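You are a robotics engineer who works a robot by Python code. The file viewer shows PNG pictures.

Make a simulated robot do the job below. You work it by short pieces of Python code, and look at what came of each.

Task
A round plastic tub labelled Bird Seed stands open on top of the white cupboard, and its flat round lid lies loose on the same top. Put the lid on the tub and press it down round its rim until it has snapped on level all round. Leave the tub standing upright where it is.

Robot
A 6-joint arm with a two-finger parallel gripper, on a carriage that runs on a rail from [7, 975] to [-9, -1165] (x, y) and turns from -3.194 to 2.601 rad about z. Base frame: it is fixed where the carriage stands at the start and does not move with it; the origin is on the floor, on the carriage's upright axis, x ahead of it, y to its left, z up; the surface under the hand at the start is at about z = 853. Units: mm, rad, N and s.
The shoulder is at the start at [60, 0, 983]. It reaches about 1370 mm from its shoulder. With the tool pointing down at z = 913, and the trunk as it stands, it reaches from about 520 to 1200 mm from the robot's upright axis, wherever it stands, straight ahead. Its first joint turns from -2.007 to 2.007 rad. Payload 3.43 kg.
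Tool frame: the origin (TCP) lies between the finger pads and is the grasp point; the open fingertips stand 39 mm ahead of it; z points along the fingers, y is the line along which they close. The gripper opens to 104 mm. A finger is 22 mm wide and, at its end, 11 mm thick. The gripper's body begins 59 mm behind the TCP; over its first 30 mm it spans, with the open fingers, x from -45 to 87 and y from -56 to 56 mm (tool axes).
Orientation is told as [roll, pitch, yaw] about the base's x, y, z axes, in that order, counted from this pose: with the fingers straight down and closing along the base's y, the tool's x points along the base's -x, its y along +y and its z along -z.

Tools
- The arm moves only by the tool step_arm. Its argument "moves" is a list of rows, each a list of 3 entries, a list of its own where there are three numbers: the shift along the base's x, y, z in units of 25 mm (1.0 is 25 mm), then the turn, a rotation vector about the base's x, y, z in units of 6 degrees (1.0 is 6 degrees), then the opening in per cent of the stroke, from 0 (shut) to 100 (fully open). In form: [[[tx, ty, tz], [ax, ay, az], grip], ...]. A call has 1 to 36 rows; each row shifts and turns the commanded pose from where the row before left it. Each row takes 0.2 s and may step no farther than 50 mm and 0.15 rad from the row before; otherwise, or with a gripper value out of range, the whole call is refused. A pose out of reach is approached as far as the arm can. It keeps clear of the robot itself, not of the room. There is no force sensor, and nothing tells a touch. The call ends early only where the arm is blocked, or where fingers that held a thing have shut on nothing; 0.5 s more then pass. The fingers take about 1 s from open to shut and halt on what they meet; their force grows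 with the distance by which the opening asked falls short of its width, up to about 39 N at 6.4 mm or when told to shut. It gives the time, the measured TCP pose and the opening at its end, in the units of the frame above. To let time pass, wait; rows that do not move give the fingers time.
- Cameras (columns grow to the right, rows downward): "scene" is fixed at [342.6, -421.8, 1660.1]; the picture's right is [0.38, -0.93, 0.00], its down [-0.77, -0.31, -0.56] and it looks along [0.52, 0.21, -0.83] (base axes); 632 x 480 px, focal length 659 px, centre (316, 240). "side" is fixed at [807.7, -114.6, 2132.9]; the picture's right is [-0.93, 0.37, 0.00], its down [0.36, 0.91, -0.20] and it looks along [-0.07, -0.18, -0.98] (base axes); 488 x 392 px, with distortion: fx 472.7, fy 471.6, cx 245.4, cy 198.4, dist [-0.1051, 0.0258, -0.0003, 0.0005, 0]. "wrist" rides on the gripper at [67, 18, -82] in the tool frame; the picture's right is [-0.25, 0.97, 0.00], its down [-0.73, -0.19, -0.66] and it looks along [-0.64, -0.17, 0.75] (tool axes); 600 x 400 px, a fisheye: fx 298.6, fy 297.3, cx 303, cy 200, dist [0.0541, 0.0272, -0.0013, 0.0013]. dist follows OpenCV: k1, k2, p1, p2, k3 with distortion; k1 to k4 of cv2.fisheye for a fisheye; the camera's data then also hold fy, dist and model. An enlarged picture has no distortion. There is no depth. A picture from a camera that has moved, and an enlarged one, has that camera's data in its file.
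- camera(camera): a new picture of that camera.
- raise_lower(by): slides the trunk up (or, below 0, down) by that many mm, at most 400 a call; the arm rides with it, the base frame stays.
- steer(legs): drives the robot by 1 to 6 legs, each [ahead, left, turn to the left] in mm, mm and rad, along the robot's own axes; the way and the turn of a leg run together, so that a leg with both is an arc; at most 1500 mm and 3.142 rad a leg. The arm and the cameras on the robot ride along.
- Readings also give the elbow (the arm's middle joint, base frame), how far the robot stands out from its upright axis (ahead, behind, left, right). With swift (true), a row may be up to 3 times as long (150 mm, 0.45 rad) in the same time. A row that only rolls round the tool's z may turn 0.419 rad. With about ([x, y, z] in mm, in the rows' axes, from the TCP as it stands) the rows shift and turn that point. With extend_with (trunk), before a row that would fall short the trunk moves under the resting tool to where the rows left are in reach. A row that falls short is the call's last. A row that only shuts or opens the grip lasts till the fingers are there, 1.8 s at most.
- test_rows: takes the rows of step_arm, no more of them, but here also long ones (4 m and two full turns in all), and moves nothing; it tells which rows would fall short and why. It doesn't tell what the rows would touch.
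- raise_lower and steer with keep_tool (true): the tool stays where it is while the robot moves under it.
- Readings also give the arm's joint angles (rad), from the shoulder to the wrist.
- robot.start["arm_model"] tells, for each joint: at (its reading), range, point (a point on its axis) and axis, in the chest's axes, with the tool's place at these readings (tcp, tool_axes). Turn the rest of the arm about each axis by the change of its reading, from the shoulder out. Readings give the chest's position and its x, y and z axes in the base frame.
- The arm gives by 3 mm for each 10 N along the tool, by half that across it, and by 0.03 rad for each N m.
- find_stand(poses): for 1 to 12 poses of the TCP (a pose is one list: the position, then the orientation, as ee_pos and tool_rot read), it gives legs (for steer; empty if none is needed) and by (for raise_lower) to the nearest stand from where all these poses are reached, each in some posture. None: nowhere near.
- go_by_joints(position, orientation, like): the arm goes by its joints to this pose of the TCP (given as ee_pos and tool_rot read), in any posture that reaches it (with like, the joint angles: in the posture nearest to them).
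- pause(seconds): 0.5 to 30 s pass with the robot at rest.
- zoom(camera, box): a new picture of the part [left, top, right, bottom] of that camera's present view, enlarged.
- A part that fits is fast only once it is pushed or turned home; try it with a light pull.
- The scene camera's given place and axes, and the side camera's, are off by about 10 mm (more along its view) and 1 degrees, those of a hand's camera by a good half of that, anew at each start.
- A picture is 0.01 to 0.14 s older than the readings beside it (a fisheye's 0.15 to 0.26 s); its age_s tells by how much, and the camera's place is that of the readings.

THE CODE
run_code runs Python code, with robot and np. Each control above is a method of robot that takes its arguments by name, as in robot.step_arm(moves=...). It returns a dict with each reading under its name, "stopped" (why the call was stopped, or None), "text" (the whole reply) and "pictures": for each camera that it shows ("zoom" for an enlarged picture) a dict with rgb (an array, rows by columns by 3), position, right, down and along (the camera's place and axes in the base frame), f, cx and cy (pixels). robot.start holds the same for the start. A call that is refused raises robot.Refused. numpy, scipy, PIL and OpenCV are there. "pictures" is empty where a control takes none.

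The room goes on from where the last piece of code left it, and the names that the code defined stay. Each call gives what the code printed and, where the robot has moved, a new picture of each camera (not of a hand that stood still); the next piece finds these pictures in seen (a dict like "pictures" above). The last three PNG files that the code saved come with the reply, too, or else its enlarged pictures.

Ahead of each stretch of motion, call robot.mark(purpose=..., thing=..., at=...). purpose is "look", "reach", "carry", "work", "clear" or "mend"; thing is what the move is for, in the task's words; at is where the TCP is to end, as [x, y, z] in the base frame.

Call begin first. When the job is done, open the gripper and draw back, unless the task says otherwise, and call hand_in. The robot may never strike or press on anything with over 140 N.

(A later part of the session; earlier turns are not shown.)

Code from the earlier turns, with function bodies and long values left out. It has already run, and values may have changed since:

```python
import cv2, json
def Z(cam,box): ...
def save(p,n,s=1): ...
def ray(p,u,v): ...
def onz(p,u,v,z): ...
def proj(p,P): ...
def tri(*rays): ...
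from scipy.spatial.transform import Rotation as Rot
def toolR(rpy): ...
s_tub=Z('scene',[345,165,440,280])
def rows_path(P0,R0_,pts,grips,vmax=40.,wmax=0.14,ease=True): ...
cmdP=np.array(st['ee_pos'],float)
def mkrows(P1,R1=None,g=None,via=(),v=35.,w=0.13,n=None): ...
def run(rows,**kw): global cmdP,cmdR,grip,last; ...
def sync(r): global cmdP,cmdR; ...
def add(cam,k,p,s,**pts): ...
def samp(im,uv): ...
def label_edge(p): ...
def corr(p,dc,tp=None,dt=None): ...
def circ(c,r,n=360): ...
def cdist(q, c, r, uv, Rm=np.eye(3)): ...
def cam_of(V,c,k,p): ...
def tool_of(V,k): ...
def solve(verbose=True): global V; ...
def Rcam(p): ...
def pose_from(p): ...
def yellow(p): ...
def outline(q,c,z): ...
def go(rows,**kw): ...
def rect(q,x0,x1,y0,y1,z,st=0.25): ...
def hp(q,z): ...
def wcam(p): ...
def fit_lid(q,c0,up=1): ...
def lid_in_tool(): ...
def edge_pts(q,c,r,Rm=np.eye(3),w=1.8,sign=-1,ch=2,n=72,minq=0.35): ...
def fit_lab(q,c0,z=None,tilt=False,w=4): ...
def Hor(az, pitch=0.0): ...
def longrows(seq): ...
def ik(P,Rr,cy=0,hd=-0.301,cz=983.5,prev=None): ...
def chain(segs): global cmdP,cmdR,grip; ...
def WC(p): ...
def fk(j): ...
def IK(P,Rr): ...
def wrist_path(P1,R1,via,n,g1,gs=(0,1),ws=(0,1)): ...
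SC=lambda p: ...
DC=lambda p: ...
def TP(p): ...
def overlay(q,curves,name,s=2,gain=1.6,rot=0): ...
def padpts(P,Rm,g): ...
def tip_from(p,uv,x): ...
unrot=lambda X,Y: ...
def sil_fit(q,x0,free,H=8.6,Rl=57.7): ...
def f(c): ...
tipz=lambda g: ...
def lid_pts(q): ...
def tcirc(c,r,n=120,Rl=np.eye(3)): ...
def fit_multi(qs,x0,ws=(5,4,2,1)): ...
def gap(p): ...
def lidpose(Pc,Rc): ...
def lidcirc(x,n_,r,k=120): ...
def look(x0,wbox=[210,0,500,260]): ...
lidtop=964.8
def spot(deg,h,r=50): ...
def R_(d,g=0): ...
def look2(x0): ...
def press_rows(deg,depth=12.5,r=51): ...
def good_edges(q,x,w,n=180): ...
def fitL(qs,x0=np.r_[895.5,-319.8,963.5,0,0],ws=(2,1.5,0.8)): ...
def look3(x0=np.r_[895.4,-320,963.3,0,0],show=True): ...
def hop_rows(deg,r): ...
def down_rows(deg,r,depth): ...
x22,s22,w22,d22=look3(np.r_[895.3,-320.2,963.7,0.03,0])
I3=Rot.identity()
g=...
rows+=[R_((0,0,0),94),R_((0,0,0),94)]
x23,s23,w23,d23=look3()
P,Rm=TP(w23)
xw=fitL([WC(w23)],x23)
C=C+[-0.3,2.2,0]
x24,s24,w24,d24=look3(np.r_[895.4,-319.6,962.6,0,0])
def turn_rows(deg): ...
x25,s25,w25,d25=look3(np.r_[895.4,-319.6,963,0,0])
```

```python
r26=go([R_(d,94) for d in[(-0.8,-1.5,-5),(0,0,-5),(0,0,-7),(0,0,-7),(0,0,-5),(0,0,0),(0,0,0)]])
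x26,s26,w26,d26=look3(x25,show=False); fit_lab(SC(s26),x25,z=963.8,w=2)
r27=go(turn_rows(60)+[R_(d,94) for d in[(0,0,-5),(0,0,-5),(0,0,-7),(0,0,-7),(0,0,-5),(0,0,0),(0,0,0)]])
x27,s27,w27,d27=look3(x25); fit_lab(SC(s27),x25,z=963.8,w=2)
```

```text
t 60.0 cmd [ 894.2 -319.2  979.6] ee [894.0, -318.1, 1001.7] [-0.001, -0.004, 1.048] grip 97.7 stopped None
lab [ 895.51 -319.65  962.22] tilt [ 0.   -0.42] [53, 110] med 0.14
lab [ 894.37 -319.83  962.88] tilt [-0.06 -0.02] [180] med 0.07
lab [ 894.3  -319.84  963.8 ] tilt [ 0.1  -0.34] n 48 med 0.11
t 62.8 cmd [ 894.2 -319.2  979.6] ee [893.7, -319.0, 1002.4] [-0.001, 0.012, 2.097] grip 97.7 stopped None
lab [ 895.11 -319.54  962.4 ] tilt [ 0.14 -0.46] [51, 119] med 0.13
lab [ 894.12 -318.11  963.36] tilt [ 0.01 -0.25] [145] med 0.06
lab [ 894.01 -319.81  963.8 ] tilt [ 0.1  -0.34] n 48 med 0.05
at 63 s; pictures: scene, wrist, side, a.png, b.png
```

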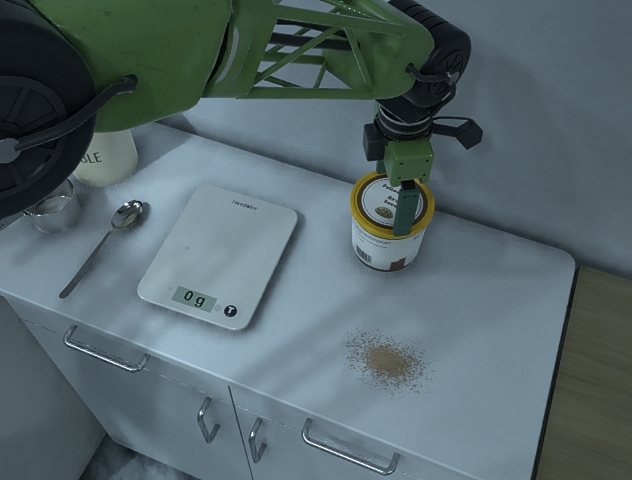

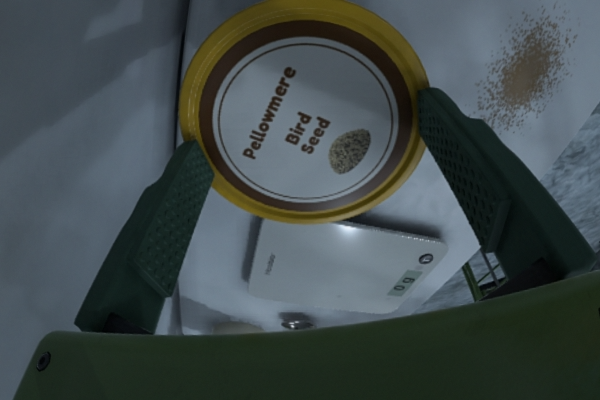

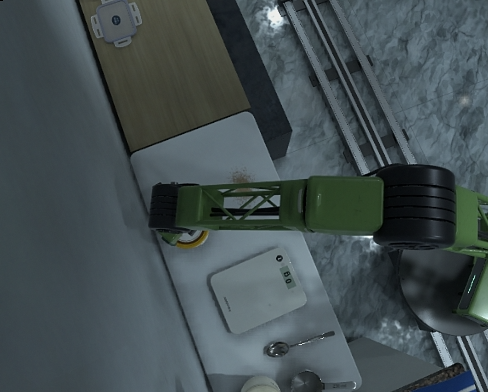

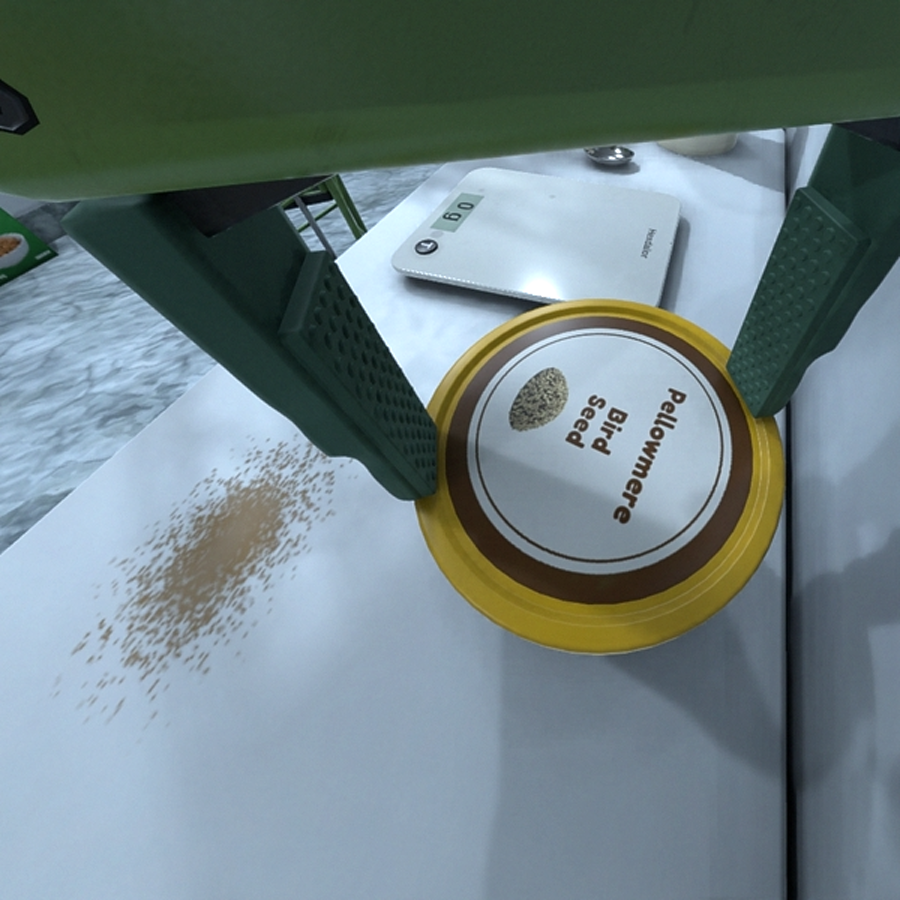

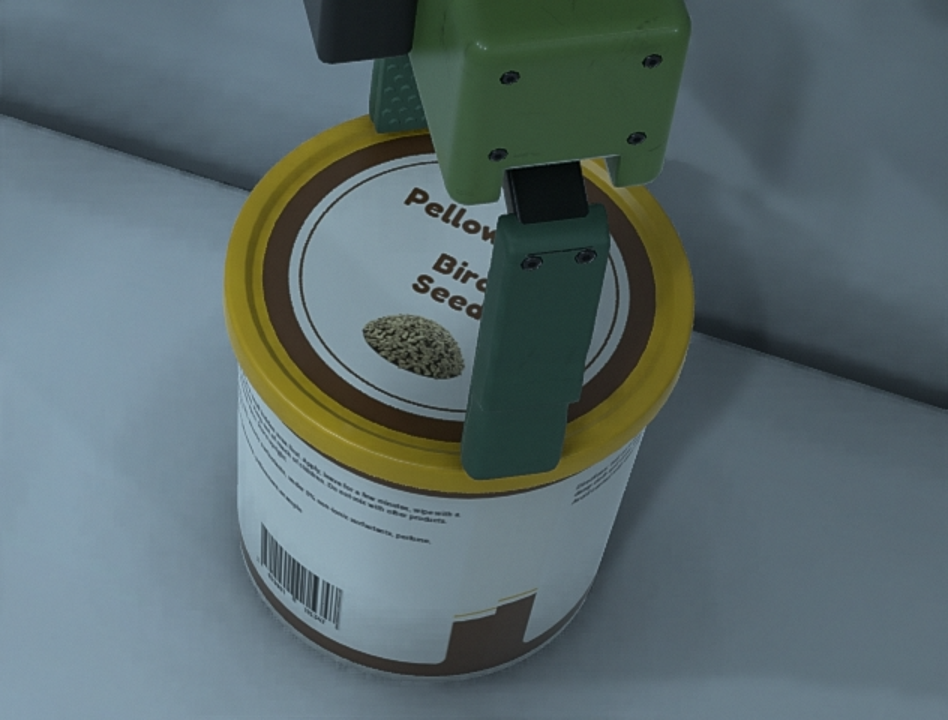

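```python
E=np.array([780,-225,1110.])
robot.mark(purpose='clear',thing='lid',at=list(map(float,E)))
up=cmdP+[0,0,30]
r28=go(chain([dict(P1=up,n=2),dict(P1=E,g=100,via=[up+[0,0,70]],v=36)]))
x28,s28,w28,d28=look3(x25); fit_lab(SC(s28),x25,z=963.8,w=2)
sE=Z('scene',[345,165,440,280])
g=lambda p:p['rgb'][...,1].astype(np.float32)
m=cv2.matchTemplate(g(sE),g(s_tub)[325:445,160:400],cv2.TM_CCOEFF_NORMED); print('tub shift px',np.array(cv2.minMaxLoc(m)[3])-[160,325],cv2.minMaxLoc(m)[1])
save(sE,'a.png',2); save(d28,'b.png',2)
```

```text
Traceback (most recent call last):
  File "code49", line 5, in <module>
    r28=go(chain([dict(P1=up,n=2),dict(P1=E,g=100,via=[up+[0,0,70]],v=36)]))
  File "code13", line 4, in go
    if 'every row is in reach' not in t: raise RuntimeError(t)
                                         ^^^^^^^^^^^^^^^^^^^^^
RuntimeError: would fall short: row 5, 6, 7, 8, 9 (row 5: the arm would meet the robot's body; short by 5.0 mm and 0.0 rad; no clear posture reaches the last pose from here; it does with the tool turned by [0.14, -0.227, 0.0] rad about the base axes; with extend_with the robot looks for a place from which the rows are in reach)
at 63 s; pictures: scene, wrist, side
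```

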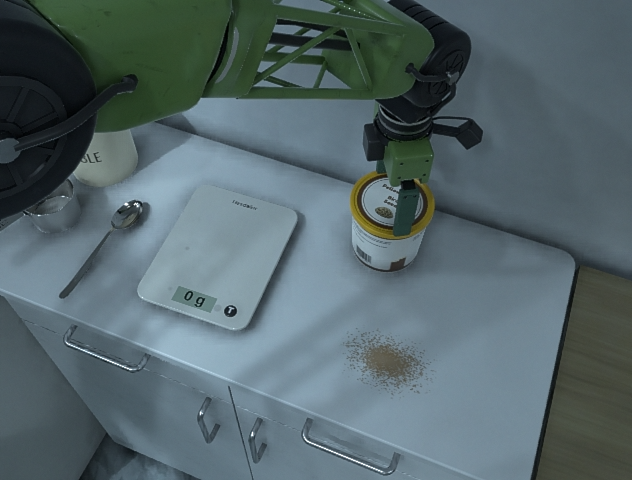

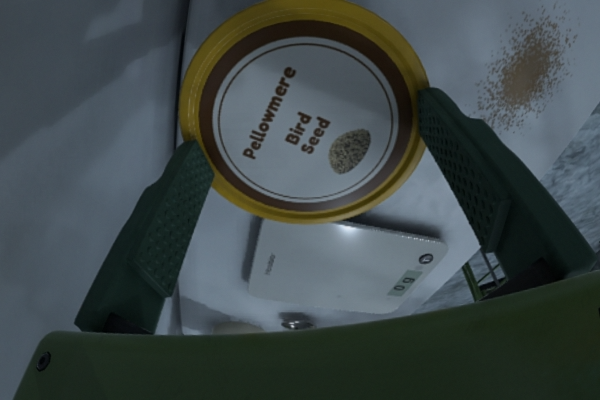

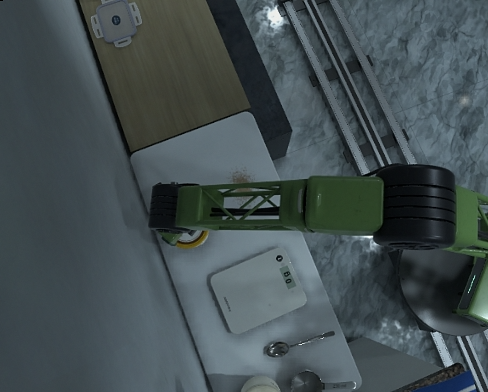

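```python
E=np.array([735,-252,1100.])
robot.mark(purpose='clear',thing='lid',at=list(map(float,E)))
up=cmdP+[0,0,30]
r28=go(chain([dict(P1=up,n=2),dict(P1=E,g=100,via=[up+[0,0,70]],v=36)]))
x28,s28,w28,d28=look3(x25,show=False); fit_lab(SC(s28),x25,z=963.8,w=2)
sE=Z('scene',[345,165,440,280])
g=lambda p:p['rgb'][...,1].astype(np.float32)
m=cv2.matchTemplate(g(sE),g(s_tub)[325:445,160:400],cv2.TM_CCOEFF_NORMED); print('tub shift px',np.array(cv2.minMaxLoc(m)[3])-[160,325],cv2.minMaxLoc(m)[1])
save(sE,'a.png',2); save(d28,'b.png',2)
```

```text
t 65.0 cmd [ 735. -252. 1100.] ee [735.8, -251.0, 1099.7] [-0.005, 0.001, 2.097] grip 103.7 stopped None
lab [ 895.76 -319.38  962.66] tilt [ 0.21 -0.29] [180, 180] med 0.12
lab [ 941.57 -321.8   815.05] tilt [-0.56 34.59] [40] med 0.11
lab [ 894.87 -319.6   963.8 ] tilt [ 0.1  -0.34] n 72 med 0.12
tub shift px [ 0 -2] 0.9797865152359009
at 65 s; pictures: scene, wrist, side, a.png, b.png
```

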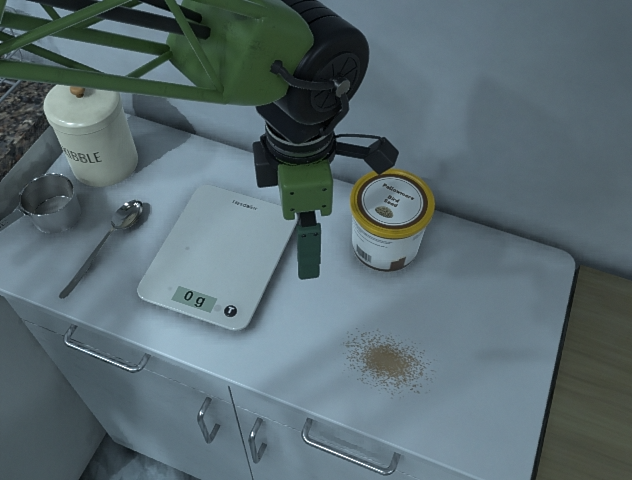

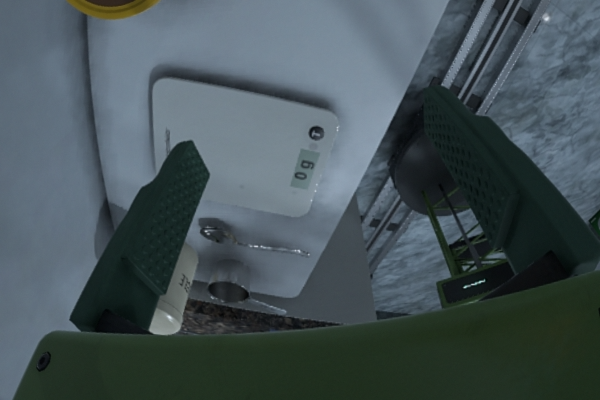

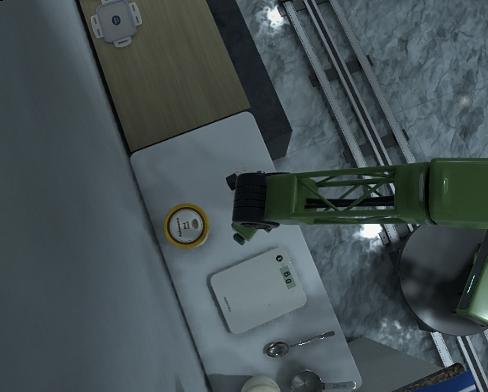

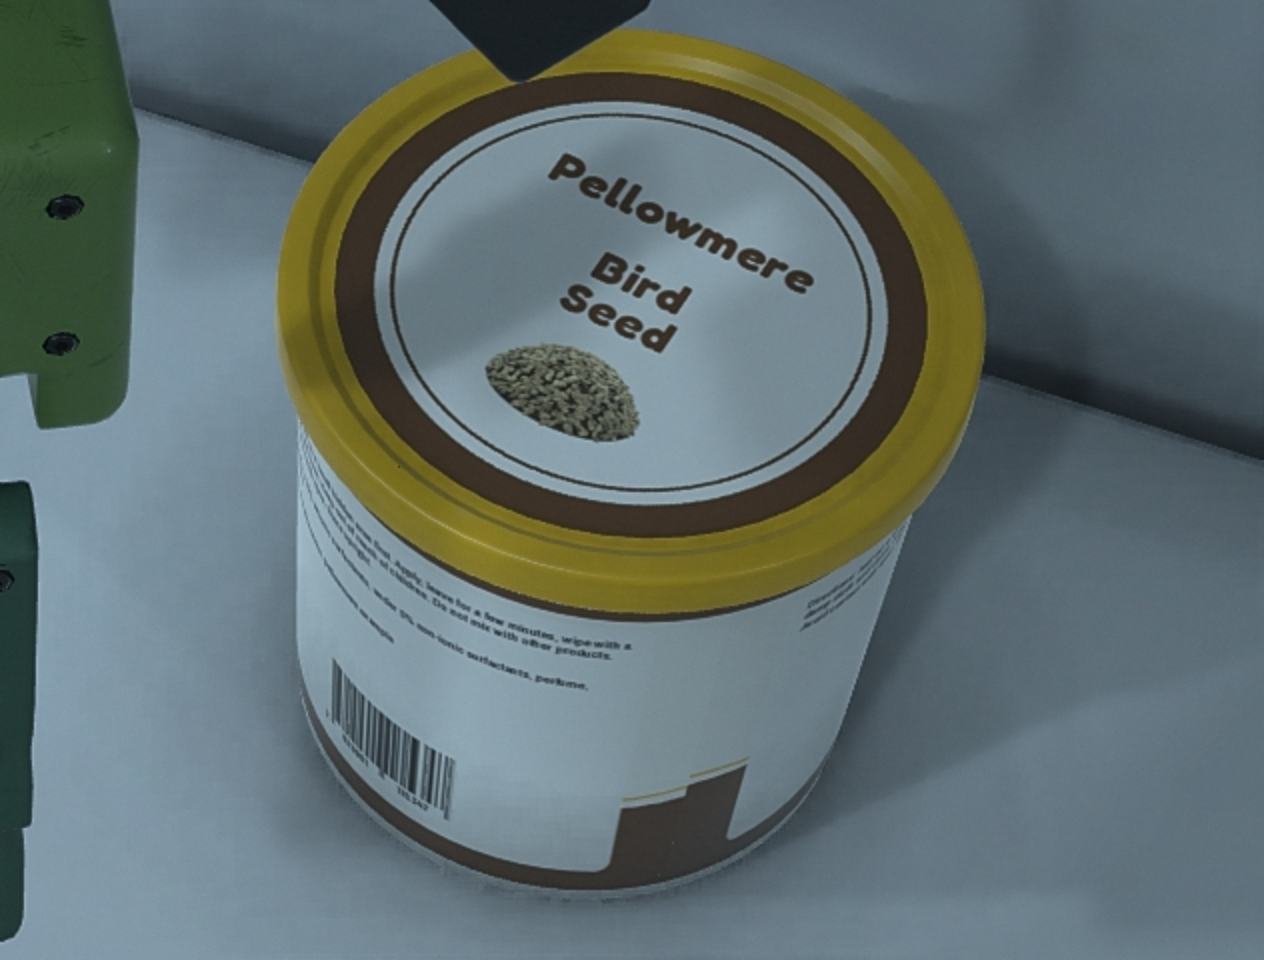

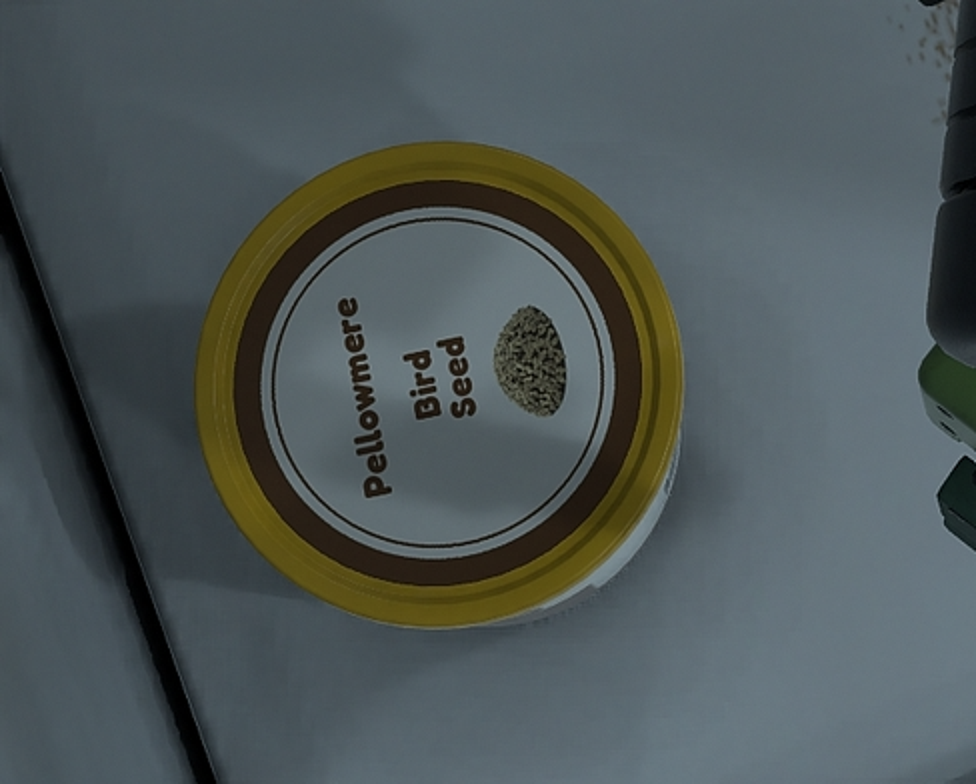

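```python
robot.pause(seconds=2)
s=Z('scene',[335,150,455,280]); d=Z('side',[146,190,236,263])
fitL([DC(d),SC(s)],x28); fit_lab(SC(s),x25,z=963.8,w=2)
save(np.hstack([s22['rgb'][250:400,200:460],s['rgb'][250:400,200:460]]),'a.png',2.5)
```

```text
lab [ 895.76 -319.38  962.66] tilt [ 0.21 -0.29] [180, 180] med 0.12
lab [ 894.87 -319.6   963.8 ] tilt [ 0.1  -0.34] n 72 med 0.12
at 67 s; pictures: scene, wrist, side, a.png
```

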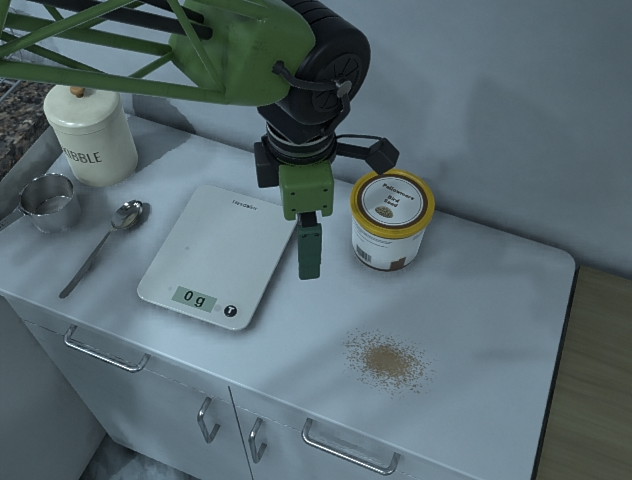

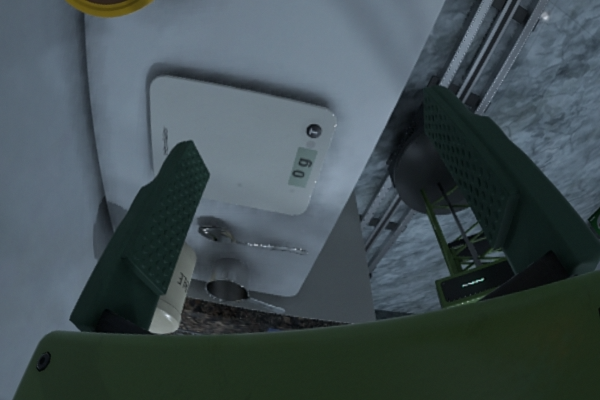

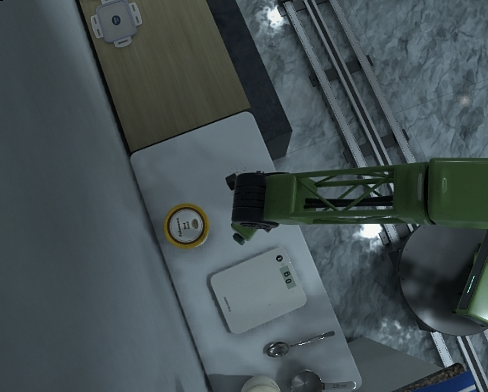

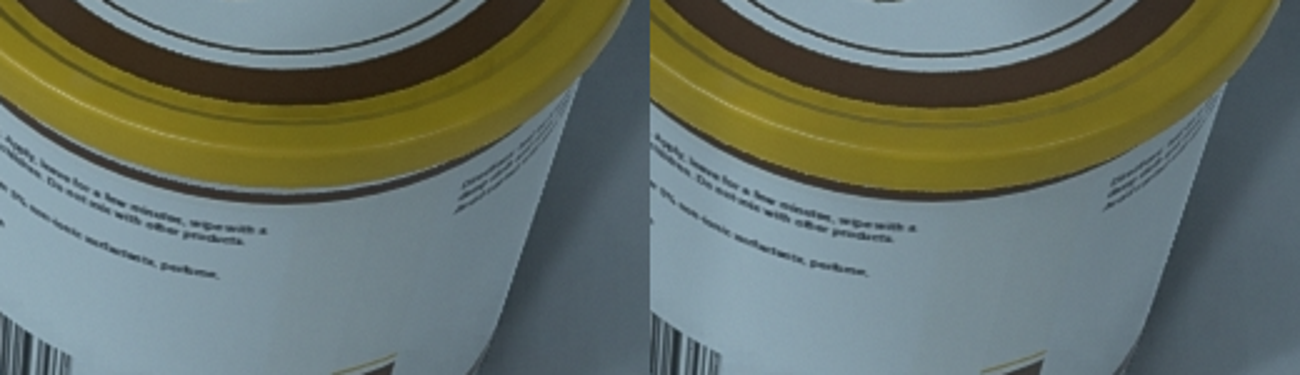

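Request:
hand_in()

```text
Handed in.
```

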